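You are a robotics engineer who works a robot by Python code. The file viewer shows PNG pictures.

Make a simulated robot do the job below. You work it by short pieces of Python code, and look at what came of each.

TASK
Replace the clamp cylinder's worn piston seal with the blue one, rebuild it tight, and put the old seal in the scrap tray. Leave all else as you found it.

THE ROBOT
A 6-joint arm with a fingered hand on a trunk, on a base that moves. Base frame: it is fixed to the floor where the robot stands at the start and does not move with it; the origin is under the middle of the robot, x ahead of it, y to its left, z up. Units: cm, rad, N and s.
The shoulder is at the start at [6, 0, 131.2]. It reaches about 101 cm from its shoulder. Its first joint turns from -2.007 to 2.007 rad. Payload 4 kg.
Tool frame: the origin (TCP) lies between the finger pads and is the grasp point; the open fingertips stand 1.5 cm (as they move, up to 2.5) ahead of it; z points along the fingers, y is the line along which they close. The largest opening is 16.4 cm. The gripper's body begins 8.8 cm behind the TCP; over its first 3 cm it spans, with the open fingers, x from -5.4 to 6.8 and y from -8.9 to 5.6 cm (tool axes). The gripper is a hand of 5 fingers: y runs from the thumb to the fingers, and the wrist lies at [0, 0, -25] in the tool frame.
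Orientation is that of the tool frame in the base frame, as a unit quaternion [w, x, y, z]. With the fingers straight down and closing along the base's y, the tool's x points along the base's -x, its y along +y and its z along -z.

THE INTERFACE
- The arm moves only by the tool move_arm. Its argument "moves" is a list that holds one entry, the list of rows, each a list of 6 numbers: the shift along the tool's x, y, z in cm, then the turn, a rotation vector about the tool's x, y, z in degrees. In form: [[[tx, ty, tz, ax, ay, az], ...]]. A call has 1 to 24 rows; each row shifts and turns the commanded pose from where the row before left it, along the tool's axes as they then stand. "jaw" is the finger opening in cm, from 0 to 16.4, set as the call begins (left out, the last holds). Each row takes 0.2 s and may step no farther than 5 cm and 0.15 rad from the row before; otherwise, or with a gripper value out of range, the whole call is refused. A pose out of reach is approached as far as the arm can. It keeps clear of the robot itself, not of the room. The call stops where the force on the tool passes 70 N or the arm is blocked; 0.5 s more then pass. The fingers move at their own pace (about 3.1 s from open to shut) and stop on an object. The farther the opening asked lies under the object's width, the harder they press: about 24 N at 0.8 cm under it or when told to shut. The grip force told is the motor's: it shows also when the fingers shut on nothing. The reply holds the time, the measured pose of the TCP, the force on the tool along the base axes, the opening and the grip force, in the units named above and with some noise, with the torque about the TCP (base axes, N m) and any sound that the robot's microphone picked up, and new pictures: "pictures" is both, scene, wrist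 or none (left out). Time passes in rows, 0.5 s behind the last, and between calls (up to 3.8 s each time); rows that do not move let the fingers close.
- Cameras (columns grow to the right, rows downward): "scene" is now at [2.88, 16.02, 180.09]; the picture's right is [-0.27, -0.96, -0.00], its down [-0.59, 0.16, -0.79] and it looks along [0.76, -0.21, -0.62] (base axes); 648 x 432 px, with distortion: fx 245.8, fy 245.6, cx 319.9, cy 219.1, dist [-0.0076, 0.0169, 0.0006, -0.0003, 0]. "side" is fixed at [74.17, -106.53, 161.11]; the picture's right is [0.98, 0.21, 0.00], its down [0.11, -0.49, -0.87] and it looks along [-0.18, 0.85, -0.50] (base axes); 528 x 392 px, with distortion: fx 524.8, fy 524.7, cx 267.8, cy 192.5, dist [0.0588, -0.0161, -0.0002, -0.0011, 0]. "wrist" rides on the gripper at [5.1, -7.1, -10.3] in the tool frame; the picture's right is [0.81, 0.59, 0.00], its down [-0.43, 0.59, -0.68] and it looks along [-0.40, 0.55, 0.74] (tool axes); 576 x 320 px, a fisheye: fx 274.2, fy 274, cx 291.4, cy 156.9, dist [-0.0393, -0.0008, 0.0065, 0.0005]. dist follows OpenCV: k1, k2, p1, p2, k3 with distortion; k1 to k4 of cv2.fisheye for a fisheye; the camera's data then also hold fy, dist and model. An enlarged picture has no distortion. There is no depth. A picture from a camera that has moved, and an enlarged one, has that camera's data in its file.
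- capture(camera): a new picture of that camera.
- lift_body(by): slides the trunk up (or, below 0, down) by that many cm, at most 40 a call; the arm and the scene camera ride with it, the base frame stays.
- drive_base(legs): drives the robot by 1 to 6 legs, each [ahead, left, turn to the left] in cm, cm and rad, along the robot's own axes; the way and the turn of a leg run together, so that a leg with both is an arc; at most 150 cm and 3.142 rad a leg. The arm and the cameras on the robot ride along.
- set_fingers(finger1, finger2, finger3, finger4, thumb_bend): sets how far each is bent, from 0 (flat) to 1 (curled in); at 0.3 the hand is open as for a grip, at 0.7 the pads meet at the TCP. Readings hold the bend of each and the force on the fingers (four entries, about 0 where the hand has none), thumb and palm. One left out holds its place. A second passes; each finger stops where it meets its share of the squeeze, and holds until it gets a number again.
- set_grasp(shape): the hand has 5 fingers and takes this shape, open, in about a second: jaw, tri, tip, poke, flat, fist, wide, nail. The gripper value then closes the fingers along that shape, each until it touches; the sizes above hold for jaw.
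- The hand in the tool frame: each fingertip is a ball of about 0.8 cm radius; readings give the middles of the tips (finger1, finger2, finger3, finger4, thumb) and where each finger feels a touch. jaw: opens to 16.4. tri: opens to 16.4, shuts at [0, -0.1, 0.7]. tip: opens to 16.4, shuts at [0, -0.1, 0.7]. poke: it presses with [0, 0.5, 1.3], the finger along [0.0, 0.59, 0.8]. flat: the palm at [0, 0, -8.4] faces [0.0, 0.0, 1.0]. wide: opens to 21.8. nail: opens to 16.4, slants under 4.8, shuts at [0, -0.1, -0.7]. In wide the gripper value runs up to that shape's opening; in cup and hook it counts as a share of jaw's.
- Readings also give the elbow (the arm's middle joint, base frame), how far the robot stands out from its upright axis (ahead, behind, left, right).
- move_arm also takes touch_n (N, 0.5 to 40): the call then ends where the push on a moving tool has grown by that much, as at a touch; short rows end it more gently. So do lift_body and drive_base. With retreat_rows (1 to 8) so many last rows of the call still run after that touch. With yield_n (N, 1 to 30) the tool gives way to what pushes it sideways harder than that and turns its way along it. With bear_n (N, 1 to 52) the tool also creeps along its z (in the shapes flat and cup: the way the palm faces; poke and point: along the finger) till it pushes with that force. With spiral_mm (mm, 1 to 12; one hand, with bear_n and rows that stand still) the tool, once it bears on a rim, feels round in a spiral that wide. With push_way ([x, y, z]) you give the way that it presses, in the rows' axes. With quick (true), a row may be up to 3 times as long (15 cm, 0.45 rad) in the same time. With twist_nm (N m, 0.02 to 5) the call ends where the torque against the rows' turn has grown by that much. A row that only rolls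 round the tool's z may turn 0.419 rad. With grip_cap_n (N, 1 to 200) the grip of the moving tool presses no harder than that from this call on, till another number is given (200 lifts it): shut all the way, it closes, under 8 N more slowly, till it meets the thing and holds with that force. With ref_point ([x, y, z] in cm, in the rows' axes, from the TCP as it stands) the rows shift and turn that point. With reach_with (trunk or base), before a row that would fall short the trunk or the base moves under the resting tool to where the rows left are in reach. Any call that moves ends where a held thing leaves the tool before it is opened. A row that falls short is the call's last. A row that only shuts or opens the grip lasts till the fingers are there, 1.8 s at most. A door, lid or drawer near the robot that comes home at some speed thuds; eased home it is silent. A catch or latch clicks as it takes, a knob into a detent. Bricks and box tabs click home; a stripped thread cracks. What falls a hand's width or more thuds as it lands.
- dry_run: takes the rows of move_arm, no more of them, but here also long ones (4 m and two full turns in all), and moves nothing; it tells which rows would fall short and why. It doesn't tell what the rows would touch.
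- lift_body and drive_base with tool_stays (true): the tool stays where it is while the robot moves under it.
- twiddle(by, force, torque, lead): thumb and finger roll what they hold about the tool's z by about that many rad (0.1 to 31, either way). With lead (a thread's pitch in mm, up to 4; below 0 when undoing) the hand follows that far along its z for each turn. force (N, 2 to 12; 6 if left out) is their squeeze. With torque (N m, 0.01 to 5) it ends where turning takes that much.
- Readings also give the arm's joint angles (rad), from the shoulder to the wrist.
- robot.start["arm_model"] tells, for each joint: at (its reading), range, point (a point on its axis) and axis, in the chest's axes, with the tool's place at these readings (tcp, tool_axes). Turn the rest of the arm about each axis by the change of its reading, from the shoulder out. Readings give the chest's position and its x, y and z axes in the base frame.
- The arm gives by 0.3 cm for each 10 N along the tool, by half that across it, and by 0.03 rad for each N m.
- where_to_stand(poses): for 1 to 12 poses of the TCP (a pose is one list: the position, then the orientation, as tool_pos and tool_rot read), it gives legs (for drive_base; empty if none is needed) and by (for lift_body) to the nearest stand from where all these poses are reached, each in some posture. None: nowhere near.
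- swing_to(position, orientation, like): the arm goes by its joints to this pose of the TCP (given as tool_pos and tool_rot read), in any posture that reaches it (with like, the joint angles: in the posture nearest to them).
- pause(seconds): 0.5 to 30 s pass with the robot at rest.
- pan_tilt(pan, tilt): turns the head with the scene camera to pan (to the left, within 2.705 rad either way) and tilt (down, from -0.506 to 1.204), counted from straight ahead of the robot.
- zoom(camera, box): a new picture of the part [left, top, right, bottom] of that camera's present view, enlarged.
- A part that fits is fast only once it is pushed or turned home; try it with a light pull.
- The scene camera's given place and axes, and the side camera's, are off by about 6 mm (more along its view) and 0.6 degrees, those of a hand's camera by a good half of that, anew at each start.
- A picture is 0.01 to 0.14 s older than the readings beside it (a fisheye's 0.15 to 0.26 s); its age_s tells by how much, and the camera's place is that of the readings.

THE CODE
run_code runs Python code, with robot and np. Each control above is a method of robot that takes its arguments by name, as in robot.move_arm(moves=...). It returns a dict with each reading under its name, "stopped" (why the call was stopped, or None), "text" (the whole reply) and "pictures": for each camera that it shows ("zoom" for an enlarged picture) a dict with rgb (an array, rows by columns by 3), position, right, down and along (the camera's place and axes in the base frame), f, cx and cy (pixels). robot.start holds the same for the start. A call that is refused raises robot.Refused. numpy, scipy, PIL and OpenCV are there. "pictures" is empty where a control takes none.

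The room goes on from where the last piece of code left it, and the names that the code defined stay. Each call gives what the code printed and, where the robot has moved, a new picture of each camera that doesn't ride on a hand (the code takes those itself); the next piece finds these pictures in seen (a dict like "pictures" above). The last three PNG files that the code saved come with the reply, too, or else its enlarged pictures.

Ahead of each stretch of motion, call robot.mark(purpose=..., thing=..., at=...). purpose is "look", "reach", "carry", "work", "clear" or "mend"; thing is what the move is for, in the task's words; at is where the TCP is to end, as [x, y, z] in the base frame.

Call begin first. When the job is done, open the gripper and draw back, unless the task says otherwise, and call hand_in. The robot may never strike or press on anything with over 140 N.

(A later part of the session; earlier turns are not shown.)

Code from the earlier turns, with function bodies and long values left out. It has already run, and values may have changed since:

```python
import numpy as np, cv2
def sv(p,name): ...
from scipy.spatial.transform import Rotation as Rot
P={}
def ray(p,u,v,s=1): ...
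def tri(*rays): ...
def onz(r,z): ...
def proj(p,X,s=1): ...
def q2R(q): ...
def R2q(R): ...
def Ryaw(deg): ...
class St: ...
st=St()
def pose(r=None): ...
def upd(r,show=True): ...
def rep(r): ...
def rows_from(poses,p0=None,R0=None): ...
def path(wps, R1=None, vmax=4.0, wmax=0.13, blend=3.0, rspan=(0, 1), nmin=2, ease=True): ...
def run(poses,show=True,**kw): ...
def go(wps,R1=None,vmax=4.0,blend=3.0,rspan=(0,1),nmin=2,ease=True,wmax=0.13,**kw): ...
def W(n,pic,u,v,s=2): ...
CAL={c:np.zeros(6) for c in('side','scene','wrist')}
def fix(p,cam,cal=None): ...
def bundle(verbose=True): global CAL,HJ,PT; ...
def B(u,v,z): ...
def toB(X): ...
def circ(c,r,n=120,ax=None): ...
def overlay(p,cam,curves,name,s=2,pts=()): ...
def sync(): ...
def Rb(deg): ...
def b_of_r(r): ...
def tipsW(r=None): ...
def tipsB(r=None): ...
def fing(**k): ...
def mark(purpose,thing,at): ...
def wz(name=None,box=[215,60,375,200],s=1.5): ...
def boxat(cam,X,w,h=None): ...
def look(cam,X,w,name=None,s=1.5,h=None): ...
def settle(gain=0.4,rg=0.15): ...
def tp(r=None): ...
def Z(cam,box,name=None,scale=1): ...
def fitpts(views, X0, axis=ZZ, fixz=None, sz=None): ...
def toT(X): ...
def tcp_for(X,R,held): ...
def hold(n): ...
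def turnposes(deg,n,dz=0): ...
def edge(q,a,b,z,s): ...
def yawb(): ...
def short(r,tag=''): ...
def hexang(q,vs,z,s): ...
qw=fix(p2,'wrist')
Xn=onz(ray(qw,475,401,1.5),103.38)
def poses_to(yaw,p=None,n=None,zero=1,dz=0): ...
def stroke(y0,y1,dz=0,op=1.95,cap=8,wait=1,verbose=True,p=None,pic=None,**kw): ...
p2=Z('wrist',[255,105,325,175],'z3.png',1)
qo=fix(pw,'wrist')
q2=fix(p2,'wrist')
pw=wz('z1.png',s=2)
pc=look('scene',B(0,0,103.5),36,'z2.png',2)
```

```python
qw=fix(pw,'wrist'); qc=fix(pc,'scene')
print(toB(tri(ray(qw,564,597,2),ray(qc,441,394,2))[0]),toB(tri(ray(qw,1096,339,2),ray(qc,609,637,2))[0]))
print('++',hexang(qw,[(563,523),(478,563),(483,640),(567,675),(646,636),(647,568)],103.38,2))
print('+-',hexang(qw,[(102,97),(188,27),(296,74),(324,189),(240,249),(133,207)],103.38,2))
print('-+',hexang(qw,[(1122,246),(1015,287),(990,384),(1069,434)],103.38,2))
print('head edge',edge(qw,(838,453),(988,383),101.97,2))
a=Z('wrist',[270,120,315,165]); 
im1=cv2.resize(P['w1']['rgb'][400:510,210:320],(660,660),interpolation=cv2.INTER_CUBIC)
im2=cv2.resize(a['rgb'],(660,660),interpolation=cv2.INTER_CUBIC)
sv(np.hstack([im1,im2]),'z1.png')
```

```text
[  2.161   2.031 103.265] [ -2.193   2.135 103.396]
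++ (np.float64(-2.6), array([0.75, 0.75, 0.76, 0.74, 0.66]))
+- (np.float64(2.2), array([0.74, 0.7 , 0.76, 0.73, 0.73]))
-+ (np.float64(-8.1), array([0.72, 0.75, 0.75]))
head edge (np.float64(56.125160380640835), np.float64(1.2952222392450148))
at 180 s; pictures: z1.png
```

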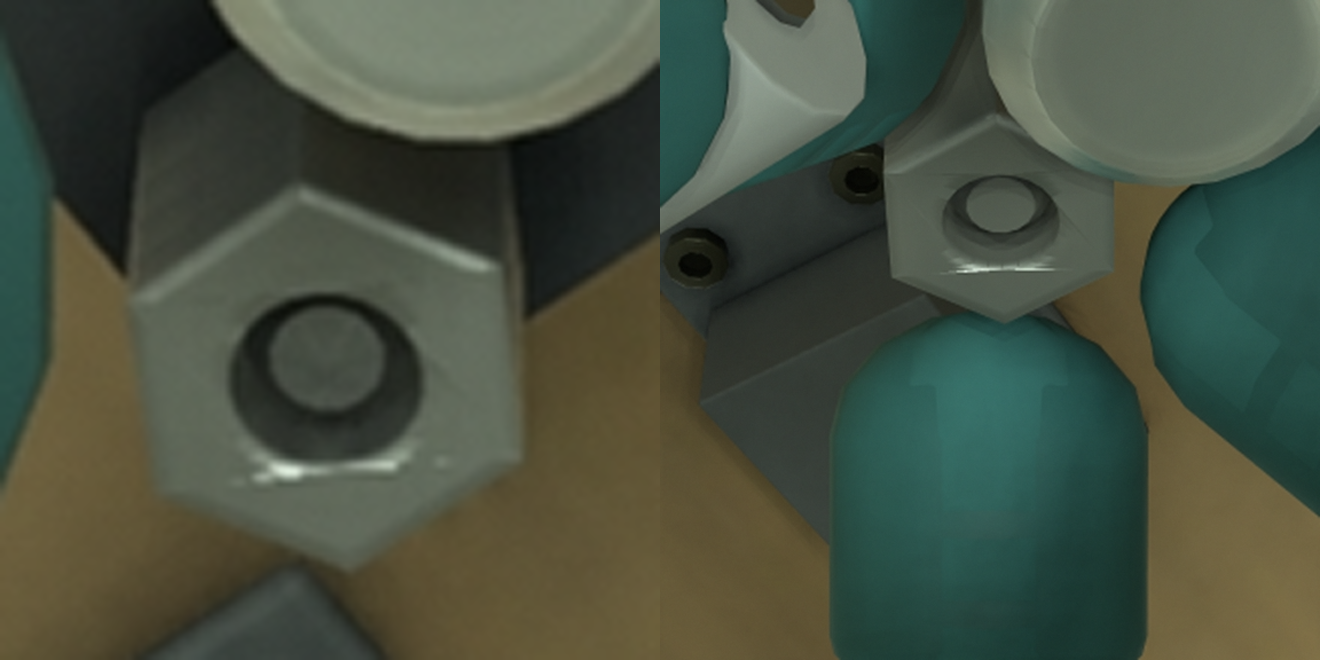

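```python
Xn=onz(ray(qw,564,597,2),103.38); print(toB(Xn),toB(pose()[0]))
settle(0.7,0.3)
mark('work','tie-rod nut',Xn+[0,0,1.2])
r=run([(Xn+[0,0,1.2],st.cR),(Xn+[0,0,1.9],st.cR)],show=False); short(r)
r=run(poses_to(-3),jaw=0.35,grip_cap_n=200,show=False); short(r); tp()
r=run(hold(6),bear_n=25,show=False); short(r); tp(); print(r['text'][-400:])
pw=wz('z1.png',s=1.5); ps=look('side',B(0,0,104),60,'z3.png',1.5)
```

```text
[  2.146   1.976 103.38 ] [  2.29    2.323 103.74 ]
 t=180.5 B=[  2.01   1.88 105.25] F=[0.1, 0.0, 0.1] Mz=-0.03 w=2.0 g=0.0 ff=[0.0, 0.0, 0.0] 
 t=182.2 B=[  1.99   1.86 105.26] F=[-0.5, -0.9, 0.1] Mz=-0.01 w=0.47 g=0.1 ff=[0.1, 0.0, 0.1] 
  bend [0.0, 0.7, 0.7, 0.06, 0.69] tips [[11.13, -3.64, -0.95], [0.77, 0.76, 0.56], [-0.68, 0.6, 0.58], [-10.85, -3.53, -0.61], [-0.06, -0.77, 0.53]]
 t=183.9 B=[  2.19   2.02 104.78] F=[-4.2, 3.2, 25.0] Mz=0.0 w=0.43 g=0.0 ff=[21.0, 8.9, 0.3] 
  bend [0.0, 0.7, 0.7, 0.09, 0.69] tips [[11.28, -3.67, -0.93], [0.77, 0.76, 0.56], [-0.68, 0.6, 0.58], [-10.81, -3.48, -0.77], [0.01, -0.99, 0.61]]
 0.0, 1.564, 0.003, 0.819, -1.852]
elbow: [32.59, -3.07, 153.85]
joints allow a turn about the tool's z of: [4.712, -1.047]
trunk travel left (down, up): [-84.0, 15.0]
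robot x, y, heading: [0.07, 0.11, 0.001]
stands out: [77.4, 30.8, 30.8, 30.8]
chest position: [-0.13, 0.16, 131.16]
chest axes: [[1.0, -0.0001, 0.0006], [0.0001, 1.0, -0.0012], [-0.0006, 0.0012, 1.0]]
head pan, tilt: [-0.271, 0.661]
at 184 s; pictures: scene, side, z1.png, z3.png
```

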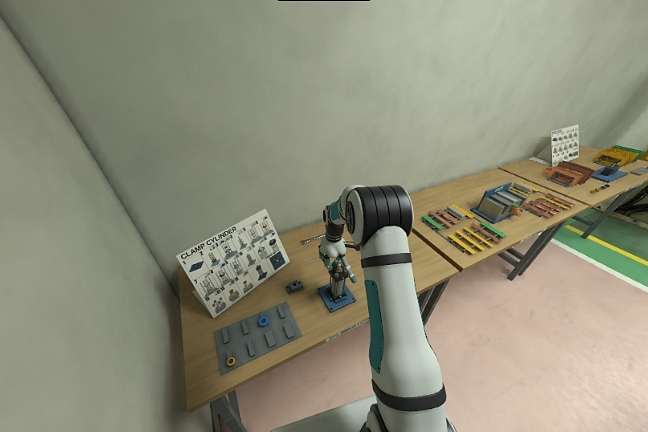

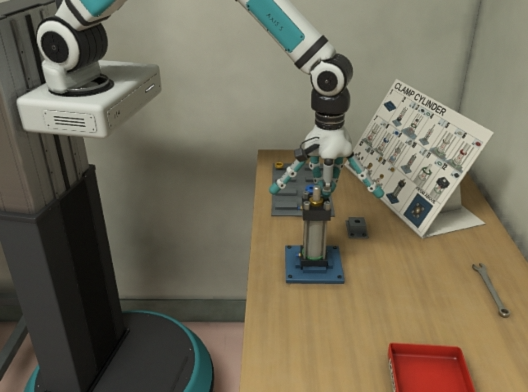

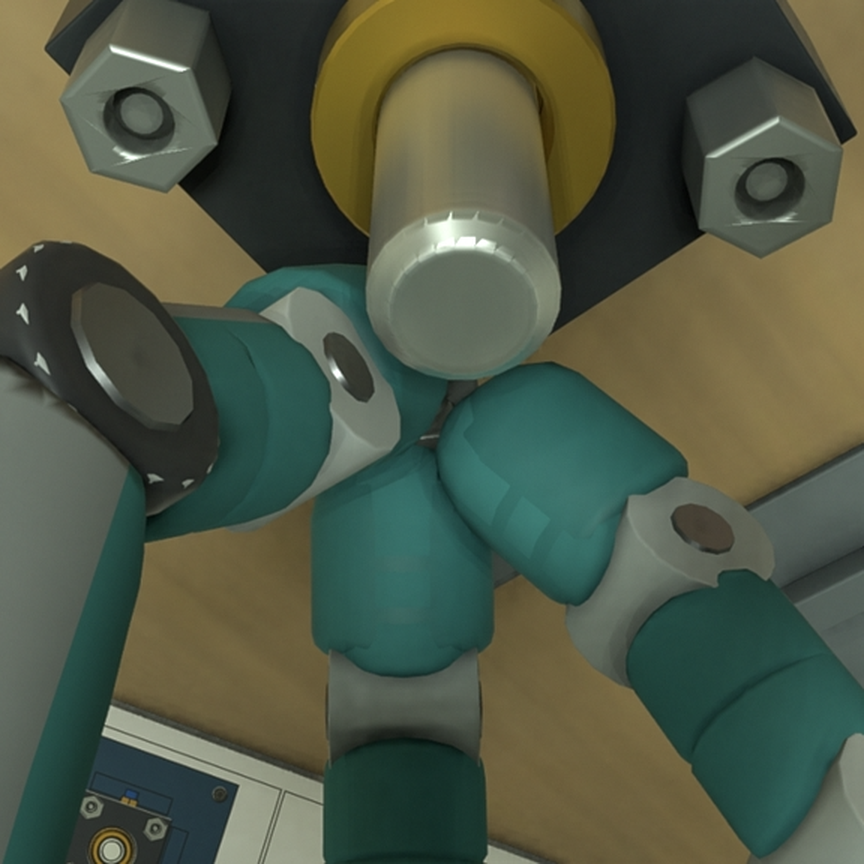

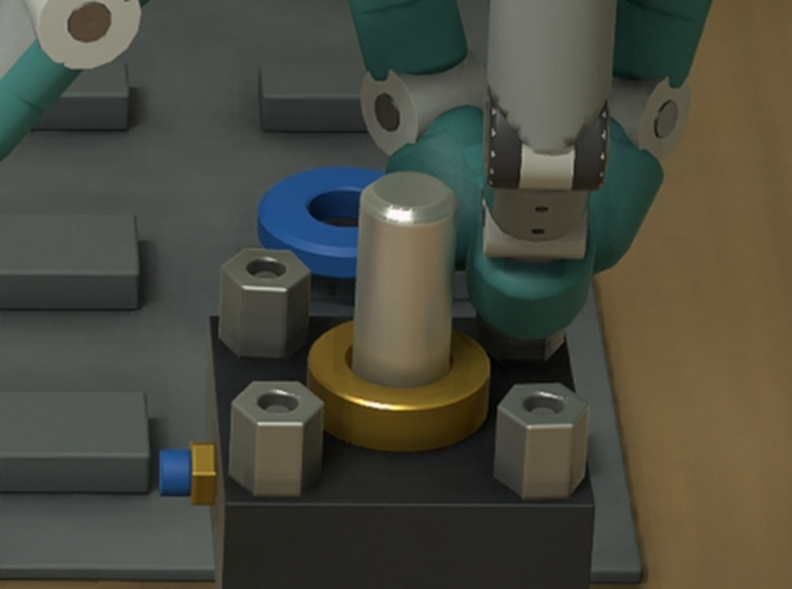

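```python
for y in (12,27,42,57):
    r=run(poses_to(y,zero=0,n=2),bear_n=30,show=False); short(r); tp()
    if r['stopped']: break
pw=wz('z1.png',s=1.5); ps=look('side',B(0,0,104),60,'z3.png',1.5)
```

```text
t=184.8 B=[  2.24   2.06 104.86] F=[-5.1, 3.2, 30.8] Mz=-0.05 w=0.3 g=0.0 ff=[25.1, 11.9, 0.0] 
  bend [0.0, 0.69, 0.69, 0.09, 0.69] tips [[11.28, -3.67, -0.93], [0.67, 0.81, 0.71], [-0.74, 0.73, 0.65], [-10.81, -3.48, -0.77], [0.01, -0.92, 0.59]]
 t=185.7 B=[  2.24   1.85 104.04] F=[-0.9, -0.6, 5.5] Mz=0.03 w=0.33 g=0.0 ff=[4.4, 0.0, 7.9] 
  bend [0.0, 0.72, 0.63, 0.09, 0.69] tips [[11.28, -3.67, -0.93], [-0.1, 0.8, 0.54], [-0.7, 1.79, 1.09], [-10.81, -3.48, -0.77], [0.01, -1.08, 0.73]]
 t=186.9 B=[  1.93   1.89 103.64] F=[-1.0, -0.8, 7.7] Mz=-0.06 w=0.49 g=0.2 ff=[1.8, 1.1, 0.7] 
  bend [0.0, 0.7, 0.67, 0.09, 0.69] tips [[11.28, -3.67, -0.93], [0.49, 0.73, 0.62], [-0.83, 0.91, 0.85], [-10.81, -3.48, -0.77], [0.04, -0.98, 0.57]]
 t=188.1 B=[  2.1    1.73 103.62] F=[-7.2, -3.1, 44.1] Mz=-0.32 w=0.51 g=0.1 ff=[0.1, 0.0, 0.1] 
  bend [0.0, 0.71, 0.66, 0.09, 0.69] tips [[11.28, -3.67, -0.93], [0.33, 0.7, 0.55], [-0.95, 1.11, 0.76], [-10.81, -3.48, -0.77], [0.04, -0.98, 0.57]]
at 190 s; pictures: scene, side, z1.png, z3.png
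```

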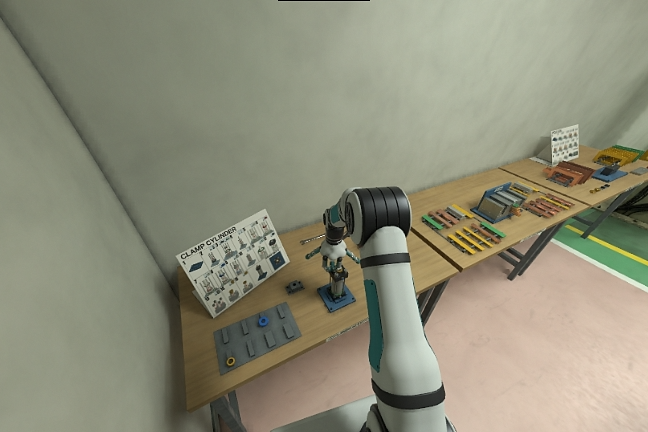

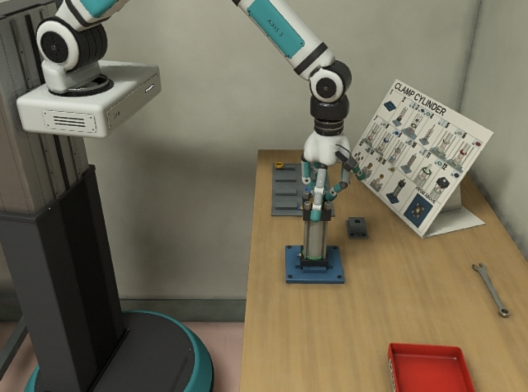

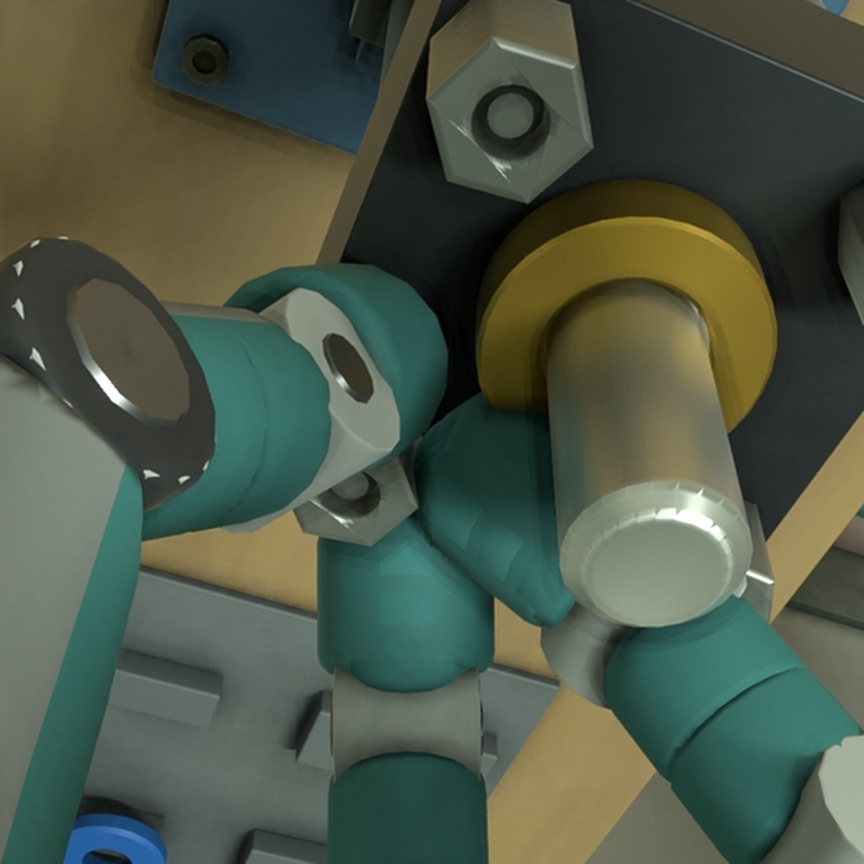

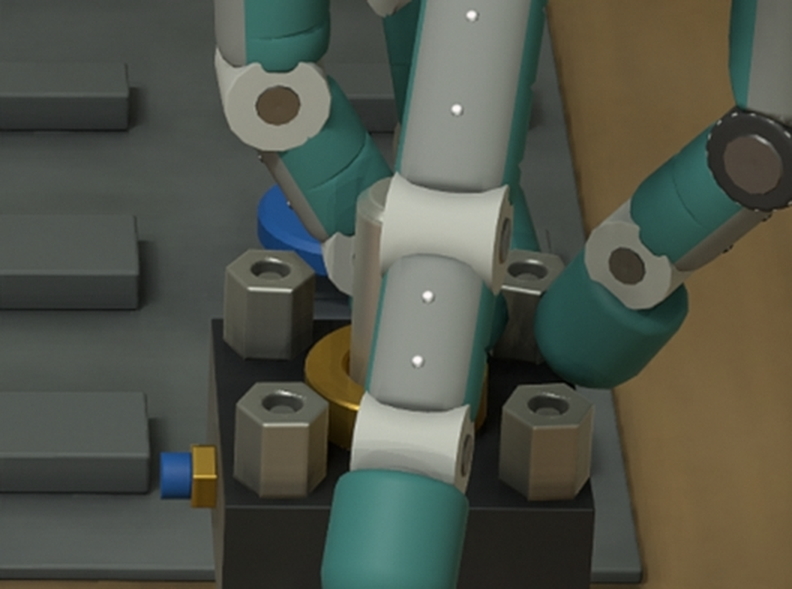

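```python
mark('mend','tie-rod nut',B(2.25,2.2,105.6))
st.cp=pose()[0]-[0,0,1.3]
r=go([st.cp+[0,0,1.6],B(2.3,2.15,105.7)],Rb(27),vmax=1.0,blend=0.5,jaw=2.0,rspan=(0.3,1),wmax=0.145); tp()
r=upd(robot.pause(seconds=0.5))
pw=wz('z1.png',s=2); ps=look('side',B(0,0,104),60,'z3.png',2); pc=look('scene',B(0,0,103.5),36,'z2.png',1.5)
```

```text
t=193.1 pos=[ 65.05  -7.14 105.78] d=[0.006 0.178 0.08 ] rot_err=[-0.07 -0.15  0.39] F=[-0.1, 0.1, 0.5] M=[0.0, -0.02, 0.01] w=2.11 g=0.1 ff=[0.0, 0.0, 0.0, 0.0, 0.0, 0.0] stop=None
   > joints allow a turn about the tool's z of: [5.236, -0.524]
  bend [0.0, 0.65, 0.65, 0.1, 0.65] tips [[11.34, -3.75, -1.07], [1.11, 1.51, 0.76], [-1.05, 1.48, 0.63], [-10.74, -3.48, -0.56], [0.03, -1.84, 0.61]]
t=193.6 pos=[ 65.04  -7.14 105.78] d=[-0.004  0.178  0.08 ] rot_err=[-0.07 -0.15  0.39] F=[-0.6, -0.8, 0.4] M=[0.06, 0.03, 0.01] w=2.11 g=0.0 ff=[0.1, 0.1, 0.0, 0.1, 0.0, 0.0] stop=None
   > mean force: [0.01, -0.19, -0.34]
at 194 s; pictures: scene, side, z1.png, z3.png, z2.png
```

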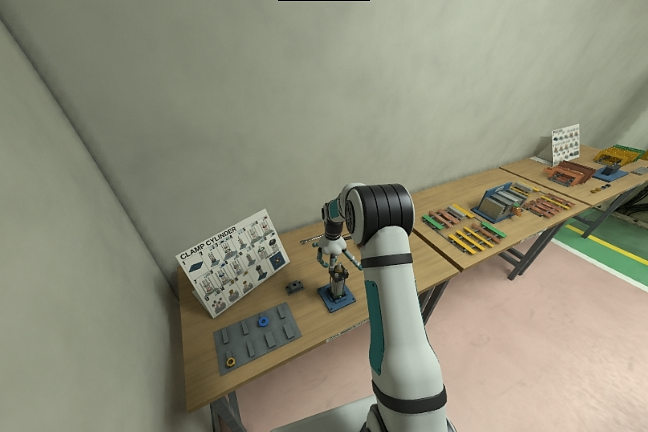

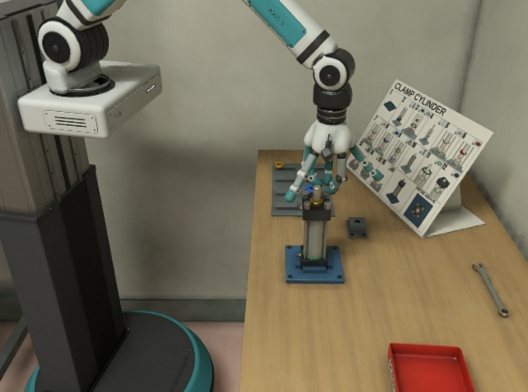

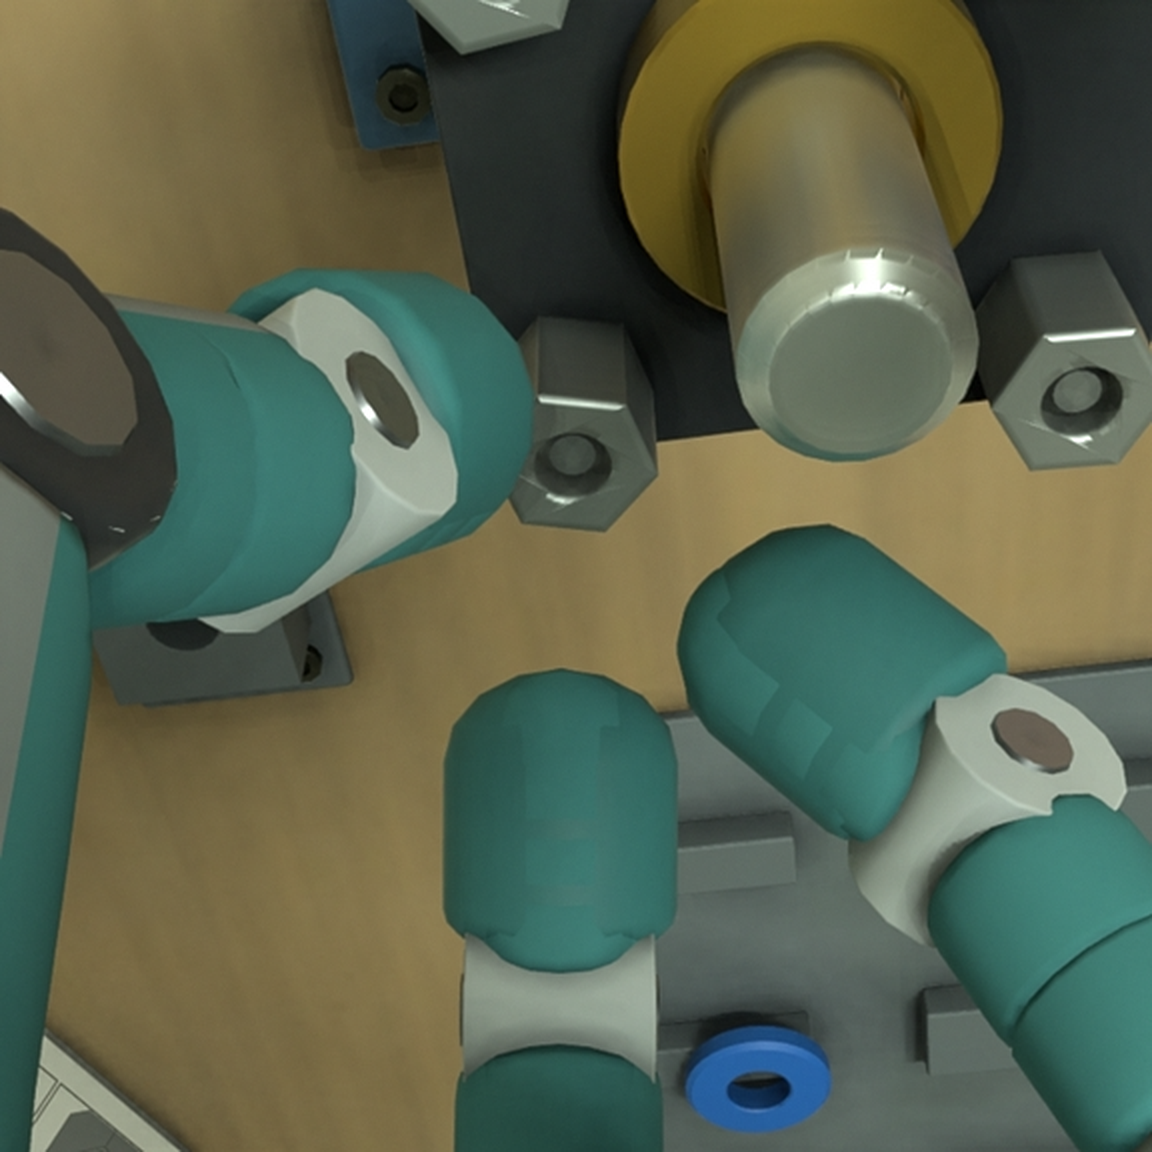

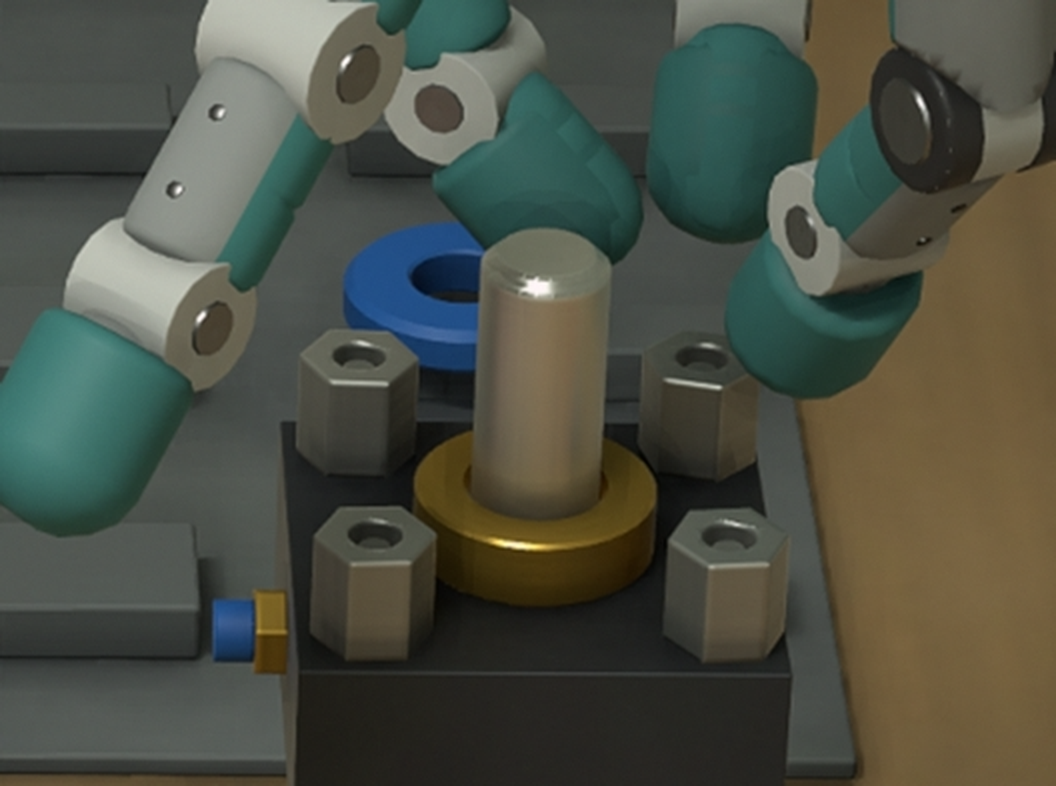

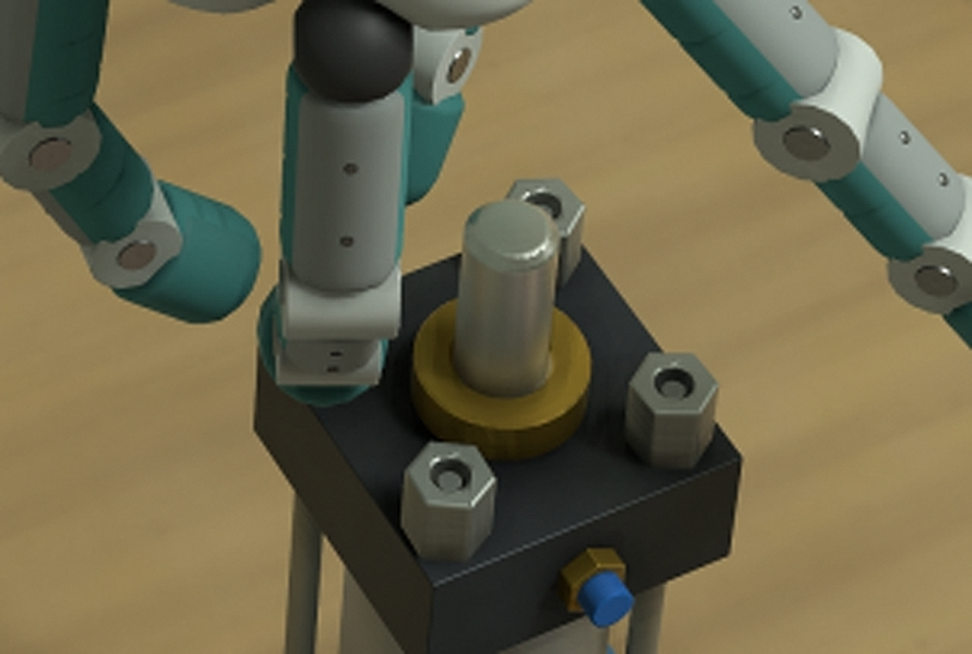

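```python
qw=fix(pw,'wrist'); qs=fix(ps,'side')
Xn=onz(ray(qw,574,464,2),103.38); print(toB(Xn),toB(onz(ray(qw,1081,400,2),103.38)),toB(tri(ray(qw,574,464,2),ray(qs,702,356,2))[0]))
print('++',hexang(qw,[(537,399),(626,406),(657,475),(605,531),(523,524)],103.38,2))
mark('reach','tie-rod nut',Xn+[0,0,2.4])
r=upd(robot.set_grasp(shape='nail'))
settle(0.6,0.3)
r=run([(Xn+[0,0,2.4],st.cR)]+[(Xn+[0,0,2.4],st.cR)]*10,jaw=2.2); tp()
pw=wz('z1.png',s=1.5); ps=look('side',B(1,1,105),70,'z3.png',2); pc=look('scene',B(1,1,104.5),44,'z2.png',1.5)
```

```text
[  2.303   2.214 103.38 ] [ -1.964   2.203 103.38 ] [  2.259   2.252 103.326]
++ (np.float64(-14.6), array([0.75, 0.74, 0.73, 0.73]))
t=194.5 pos=[ 65.04  -7.14 105.76] d=[-0.004  0.178  0.06 ] rot_err=[-0.07 -0.15  0.39] F=[0.4, 0.8, 0.0] M=[-0.01, -0.01, 0.0] w=15.69 g=0.0 ff=[0.0, 0.0, 0.1, 0.1, 0.1, 0.0] stop=None
t=199.5 pos=[ 65.04  -7.21 105.66] d=[ 0.006  0.045 -0.12 ] rot_err=[-0.05 -0.1   0.27] F=[-0.4, -0.1, -0.1] M=[-0.02, -0.05, -0.02] w=2.2 g=0.1 ff=[0.0, 0.0, 0.0, 0.0, 0.0, 0.0] stop=None
   > mean force: [-0.02, -0.16, -0.09]
   > joints allow a turn about the tool's z of: [5.236, -0.524]
  bend [0.09, 0.71, 0.71, 0.05, 0.59] tips [[10.83, -3.56, -0.72], [1.09, 1.5, -0.74], [-1.09, 1.54, -0.68], [-11.01, -3.5, -0.81], [0.01, -1.91, -0.8]]
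at 200 s; pictures: scene, side, z1.png, z3.png, z2.png
```

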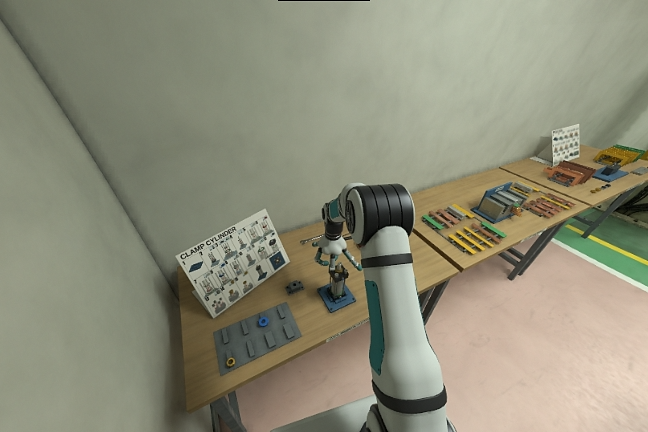

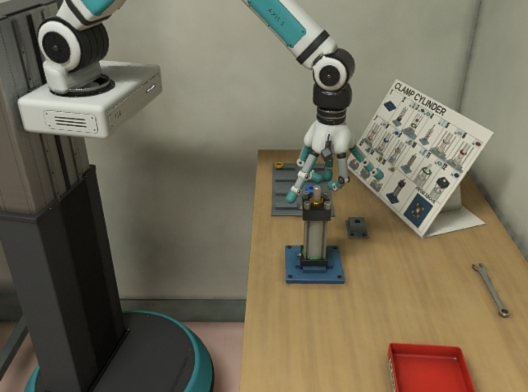

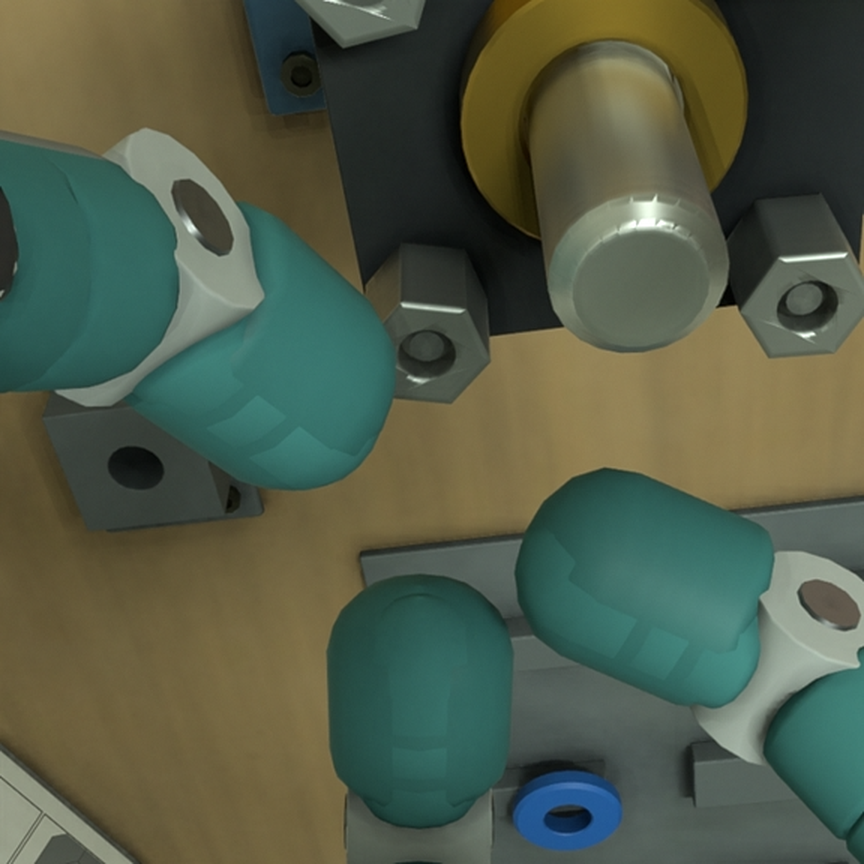

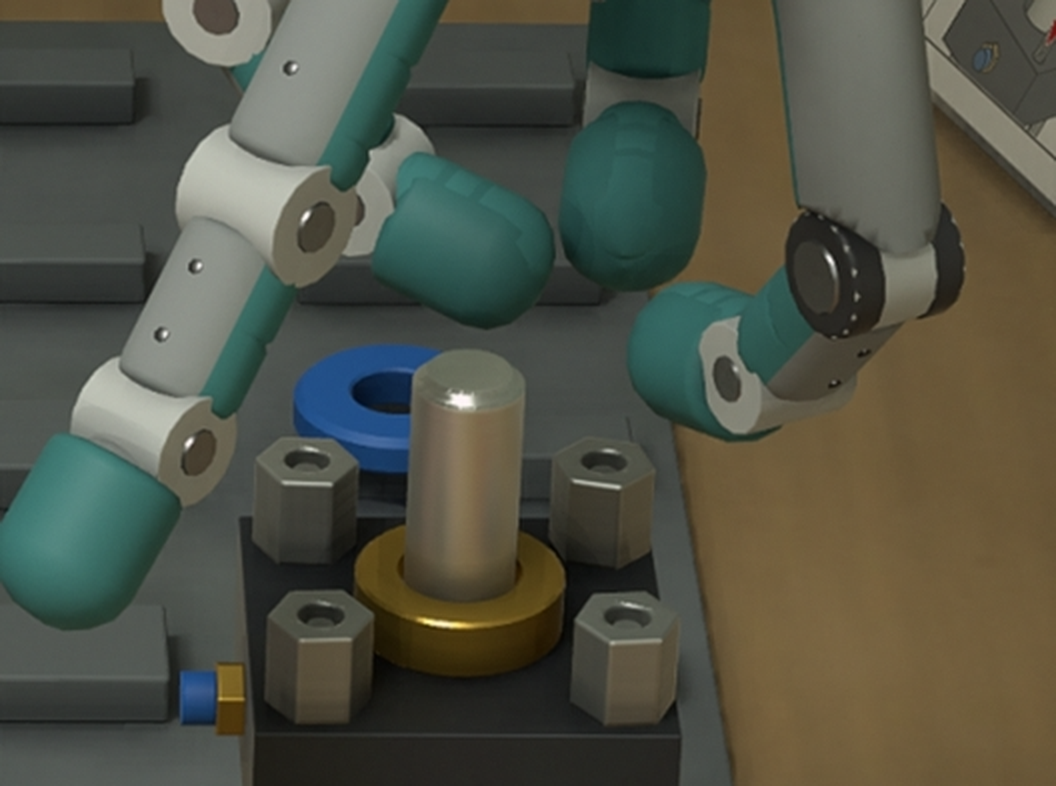

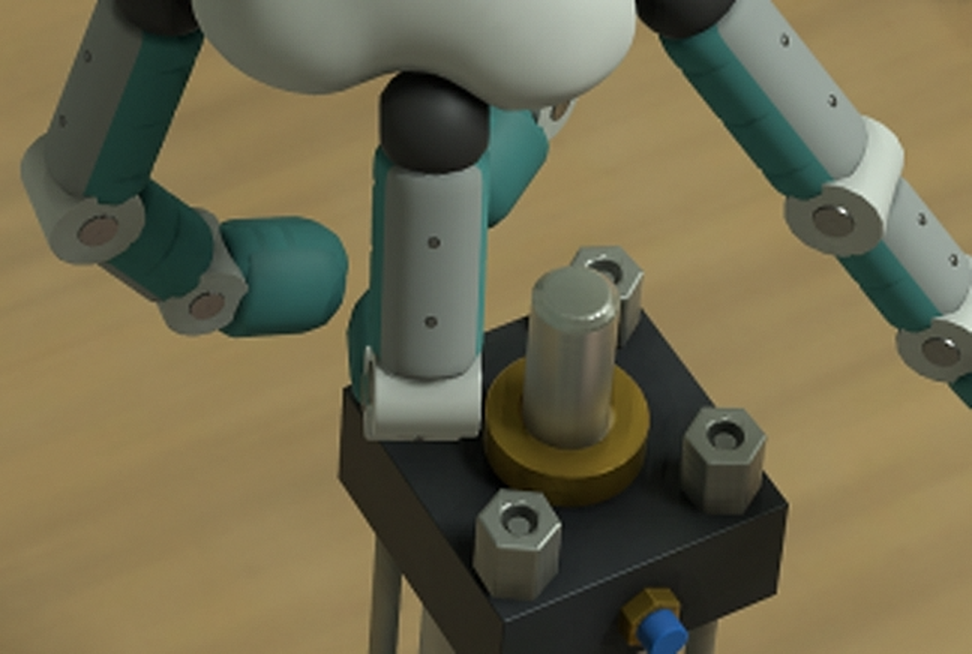

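```python
mark('reach','tie-rod nut',Xn+[0,0,0.35])
r=upd(robot.set_grasp(shape='tip'),False)
settle(0.5,0.3)
top=Xn+[0,0,5.0]
ps_=path([top],vmax=1.5)
R0=st.cR.copy(); n=8
ps_+= [(top,R0@Rot.from_euler('z',(yawb()+134)*(i+1)/n,degrees=True).as_matrix()) for i in range(n)]
r=run(ps_,jaw=2.1,show=False); short(r)
r=go([Xn+[0,0,2.2]],Rb(-134),vmax=1.2); tp()
r=upd(robot.pause(seconds=0.5),False)
pw=wz('z1.png',s=2); ps=look('side',B(1,1,104),70,'z3.png',1.5)
```

```text
t=203.1 B=[  2.26   2.3  108.52] F=[-0.2, 0.0, 0.1] Mz=0.01 w=3.23 g=3.0 ff=[0.1, 0.0, 0.0] 
t=204.5 pos=[ 65.18  -7.21 105.54] d=[ 0.146  0.045 -0.04 ] rot_err=[ 0.22 -0.4  -0.17] F=[-1.2, 0.7, 0.5] M=[0.0, -0.04, -0.03] w=2.04 g=0.2 ff=[0.1, 0.0, 0.1, 0.0, 0.0, 0.0] stop=None
   > joints allow a turn about the tool's z of: [2.443, -3.316]
  bend [0.08, 0.65, 0.65, 0.0, 0.65] tips [[10.93, -3.48, -0.72], [1.09, 1.47, 0.67], [-1.11, 1.46, 0.76], [-11.12, -3.63, -0.98], [-0.02, -1.89, 0.69]]
at 205 s; pictures: scene, side, z1.png, z3.png
```

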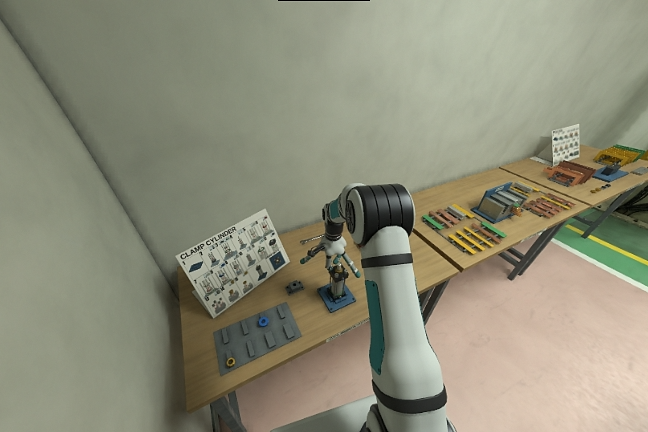

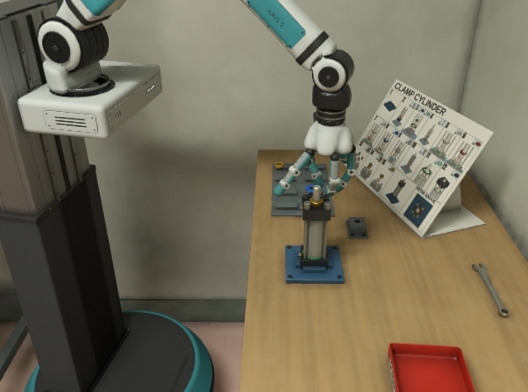

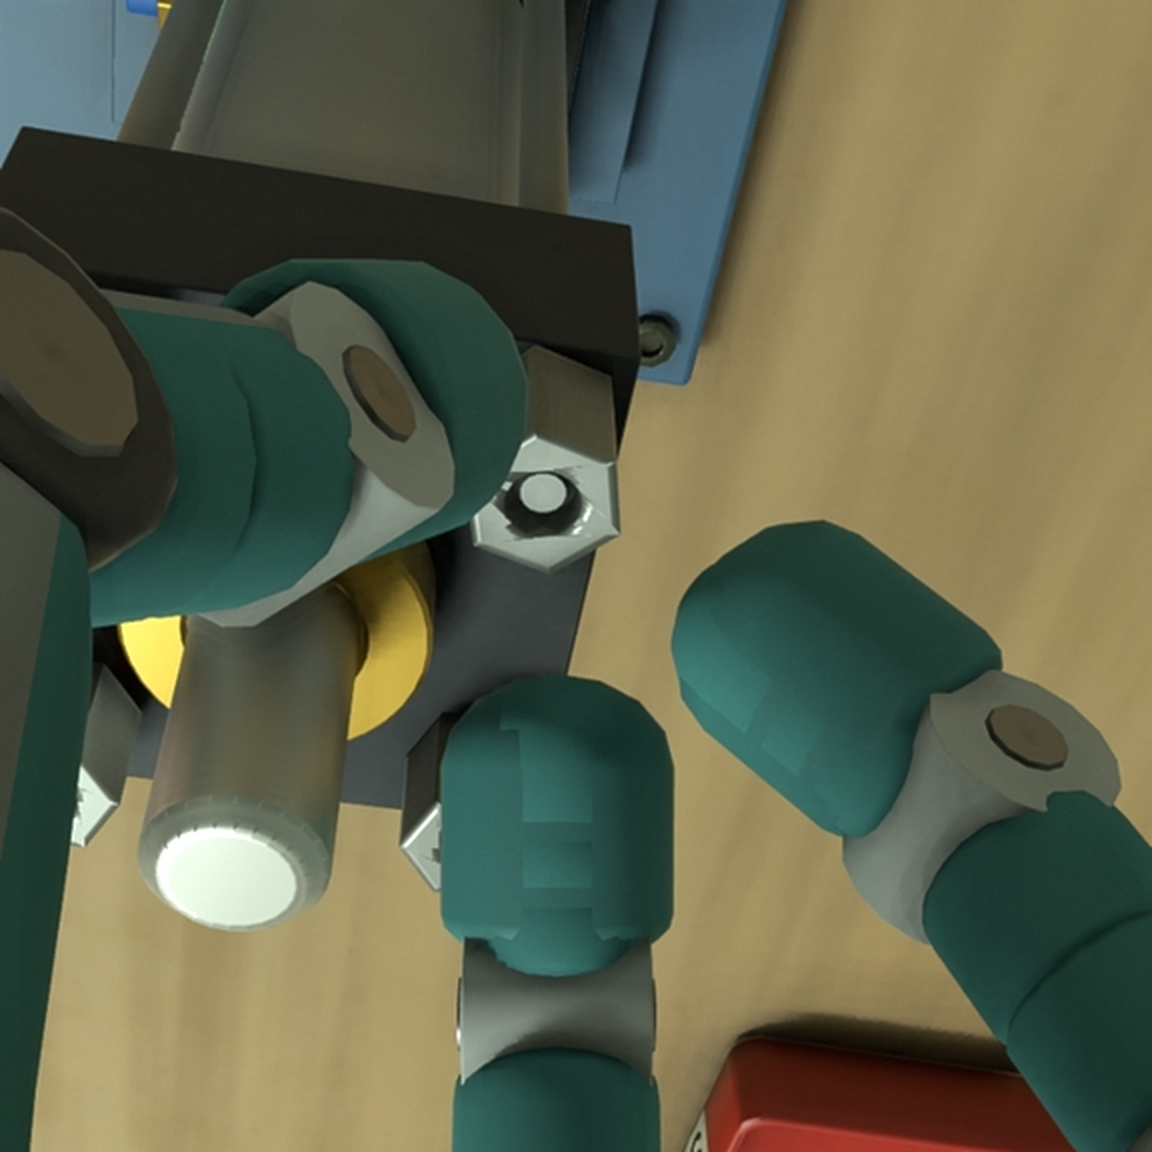

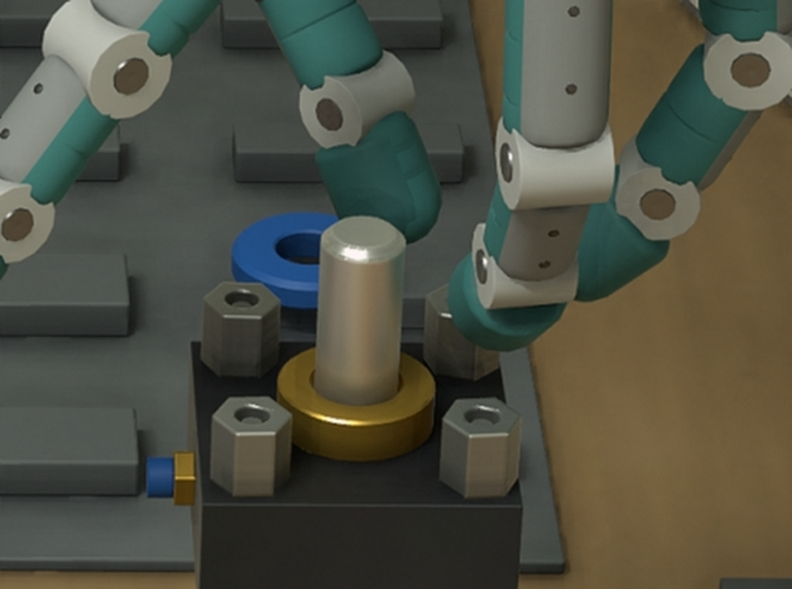

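```python
qw=fix(pw,'wrist')
Xn2=onz(ray(qw,543,503,2),103.38); print(toB(Xn),toB(Xn2))
print('++',hexang(qw,[(535,435),(614,464),(620,534),(549,573),(472,542)],103.38,2))
print('head',toB(onz(ray(qw,637,360,2),101.97)),toB(onz(ray(qw,631,226,2),99.4)),toB(onz(ray(qw,22,128,2),99.4)),'bolt',toB(onz(ray(qw,654,340,2),86.34)),toB(PT['b++']))
```

```text
[  2.303   2.214 103.38 ] [  2.173   2.066 103.38 ]
++ (np.float64(-15.0), array([0.73, 0.72, 0.75, 0.76]))
head [  2.902   2.782 101.97 ] [ 2.922  2.818 99.4  ] [-3.068  2.788 99.4  ] bolt [ 5.487 -5.462 86.34 ] [ 5.48   5.419 86.341]
at 205 s; pictures: none, as the robot has not moved
```

```python
CAL['wrist'][:3]+=[0.049,-0.062,-0.058]
Xn=(Xn+Xn2)/2
settle(0.8,0.3)
Rg=Rb(-137)
r=go([Xn+[0,0,0.33]-0.08*Rg[:,1]],Rg,vmax=0.7,show=False); short(r)
mark('work','tie-rod nut',st.cp)
r=run(hold(4),jaw=0,grip_cap_n=20,show=False); short(r); tp(); print(r.get('touch'))
for y in (-122,-107,-93):
    if np.hypot(*r['force'][:2])>4.5 or r['stopped'] or r['finger forces'][4]<2: break
    r=run(poses_to(y,zero=0),show=False); short(r); tp(); print(r.get('touch'))
r=run(hold(3),jaw=2.0,show=False); short(r)
pw=wz('z1.png',s=1.5); ps=look('side',B(0,0,104),60,'z3.png',1.5)
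```

```text
t=206.2 B=[  2.     2.18 103.7 ] F=[-0.4, 0.1, 0.7] Mz=-0.01 w=2.05 g=0.1 ff=[0.0, 0.0, 0.0] 
 t=207.9 B=[  2.03   2.35 103.86] F=[-1.5, 1.0, 1.5] Mz=-0.02 w=0.0 g=15.8 ff=[11.2, 10.6, 13.6] 
  bend [0.16, 0.69, 0.68, 0.15, 0.7] tips [[10.07, -3.28, 0.0], [0.83, 0.38, 0.87], [-0.91, 0.59, 0.86], [-10.22, -3.29, -0.24], [0.0, -0.57, 0.59]]
[None, [0.7, 0.32, 0.97], [-0.71, 0.44, 1.02], None, [0.0, -0.43, 0.59]]
 t=208.6 B=[  1.93   2.46 103.98] F=[-3.0, 3.4, 8.5] Mz=0.05 w=0.0 g=20.3 ff=[0.1, 1.4, 0.1] 
  bend [0.23, 0.74, 0.73, 0.26, 0.74] tips [[9.36, -3.08, 0.32], [0.52, -0.76, 0.19], [-0.62, -0.45, 0.26], [-9.09, -3.01, 0.39], [-0.06, 0.91, -0.31]]
[None, None, [-2.54, 1.33, -2.31], None, None]
 t=211.4 B=[  1.91   2.58 104.17] F=[-2.0, 2.8, 5.7] Mz=0.01 w=2.05 g=0.1 ff=[2.0, 10.1, 0.0]
at 211 s; pictures: scene, side, z1.png, z3.png
```

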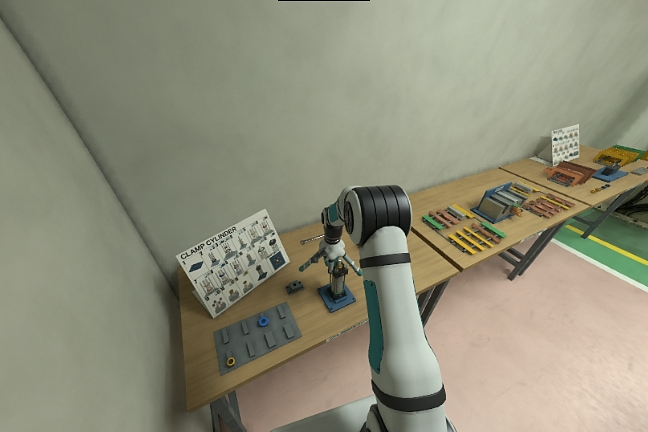

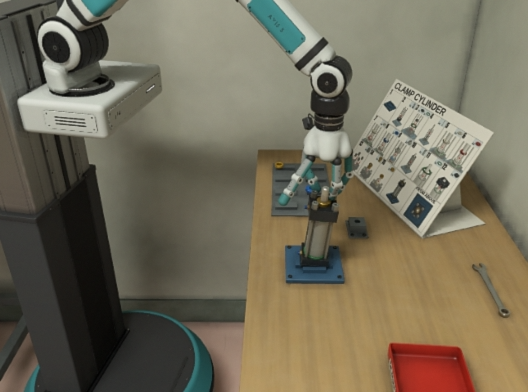

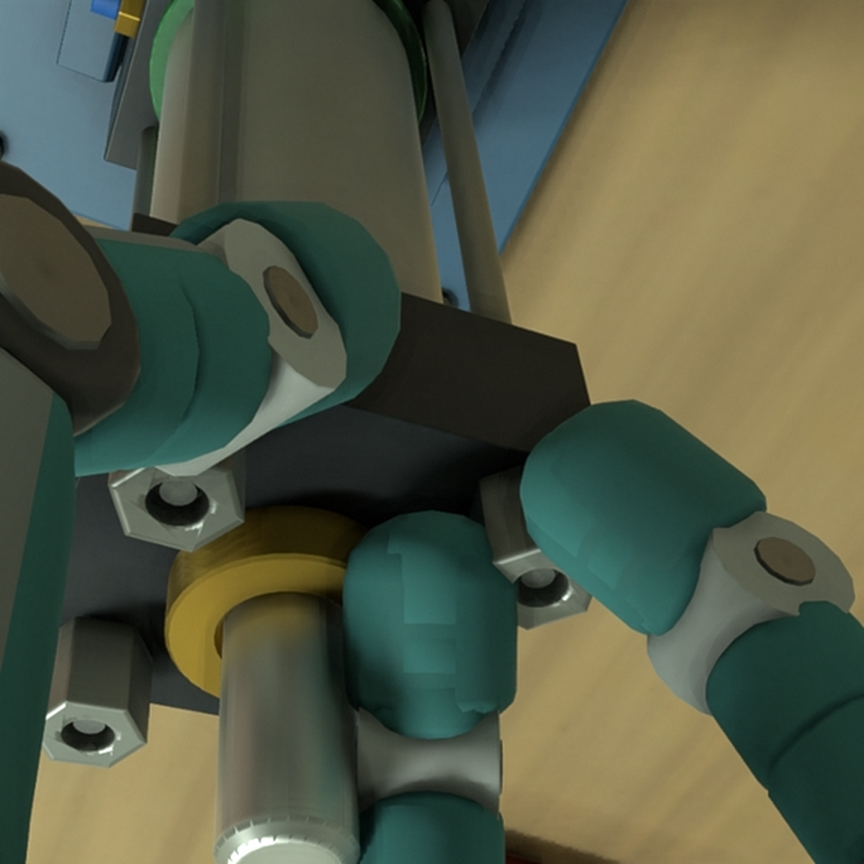

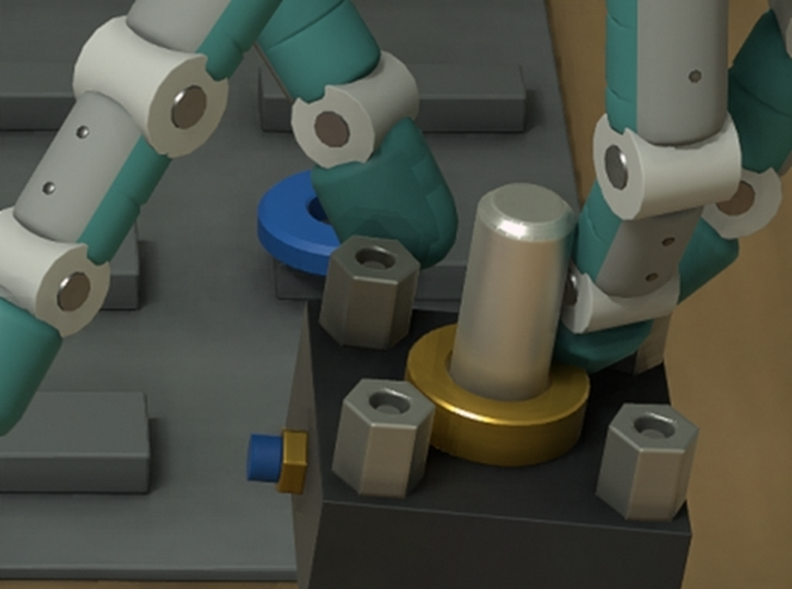

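```python
qw=fix(pw,'wrist')
Xt=onz(ray(qw,547,587,1.5),103.2); dd=Xn-Xt; dd[2]=0; print(toB(Xt),dd)
mark('mend','clamp cylinder',st.cp+dd+[0,0,2.5])
r=go([st.cp+dd+[0,0,0.25],st.cp+dd+[0,0,2.6]],vmax=0.3,blend=0.3); tp()
ps=look('side',B(0,0,97),170,'z1.png',2); pw=wz('z2.png',s=1.5)
overlay(ps,'side',[circ(B(0,0,105.85),0.8),circ(B(0,0,88.9),2.65)],'z1.png',pts=[B(a*2.95,b*2.95,z) for a in(-1,1) for b in (-1,1) for z in(101.97,88.5)])
```

```text
[  4.202   1.163 103.2  ] [-2.119  0.57   0.   ]
t=215.3 pos=[ 62.73  -6.73 106.36] d=[-0.071 -0.006  0.05 ] rot_err=[-0.2   0.28 -0.02] F=[0.4, 0.1, -0.7] M=[0.02, 0.02, 0.04] w=1.96 g=0.1 ff=[0.0, 0.0, 0.2, 0.0, 0.0, 0.1] stop=None
   > joints allow a turn about the tool's z of: [2.618, -3.142]
  bend [0.0, 0.65, 0.65, 0.0, 0.65] tips [[11.23, -3.69, -1.18], [1.02, 1.44, 0.68], [-1.03, 1.56, 0.68], [-11.37, -3.66, -1.14], [-0.05, -1.82, 0.7]]
at 215 s; pictures: scene, side, z2.png, z1.png
```

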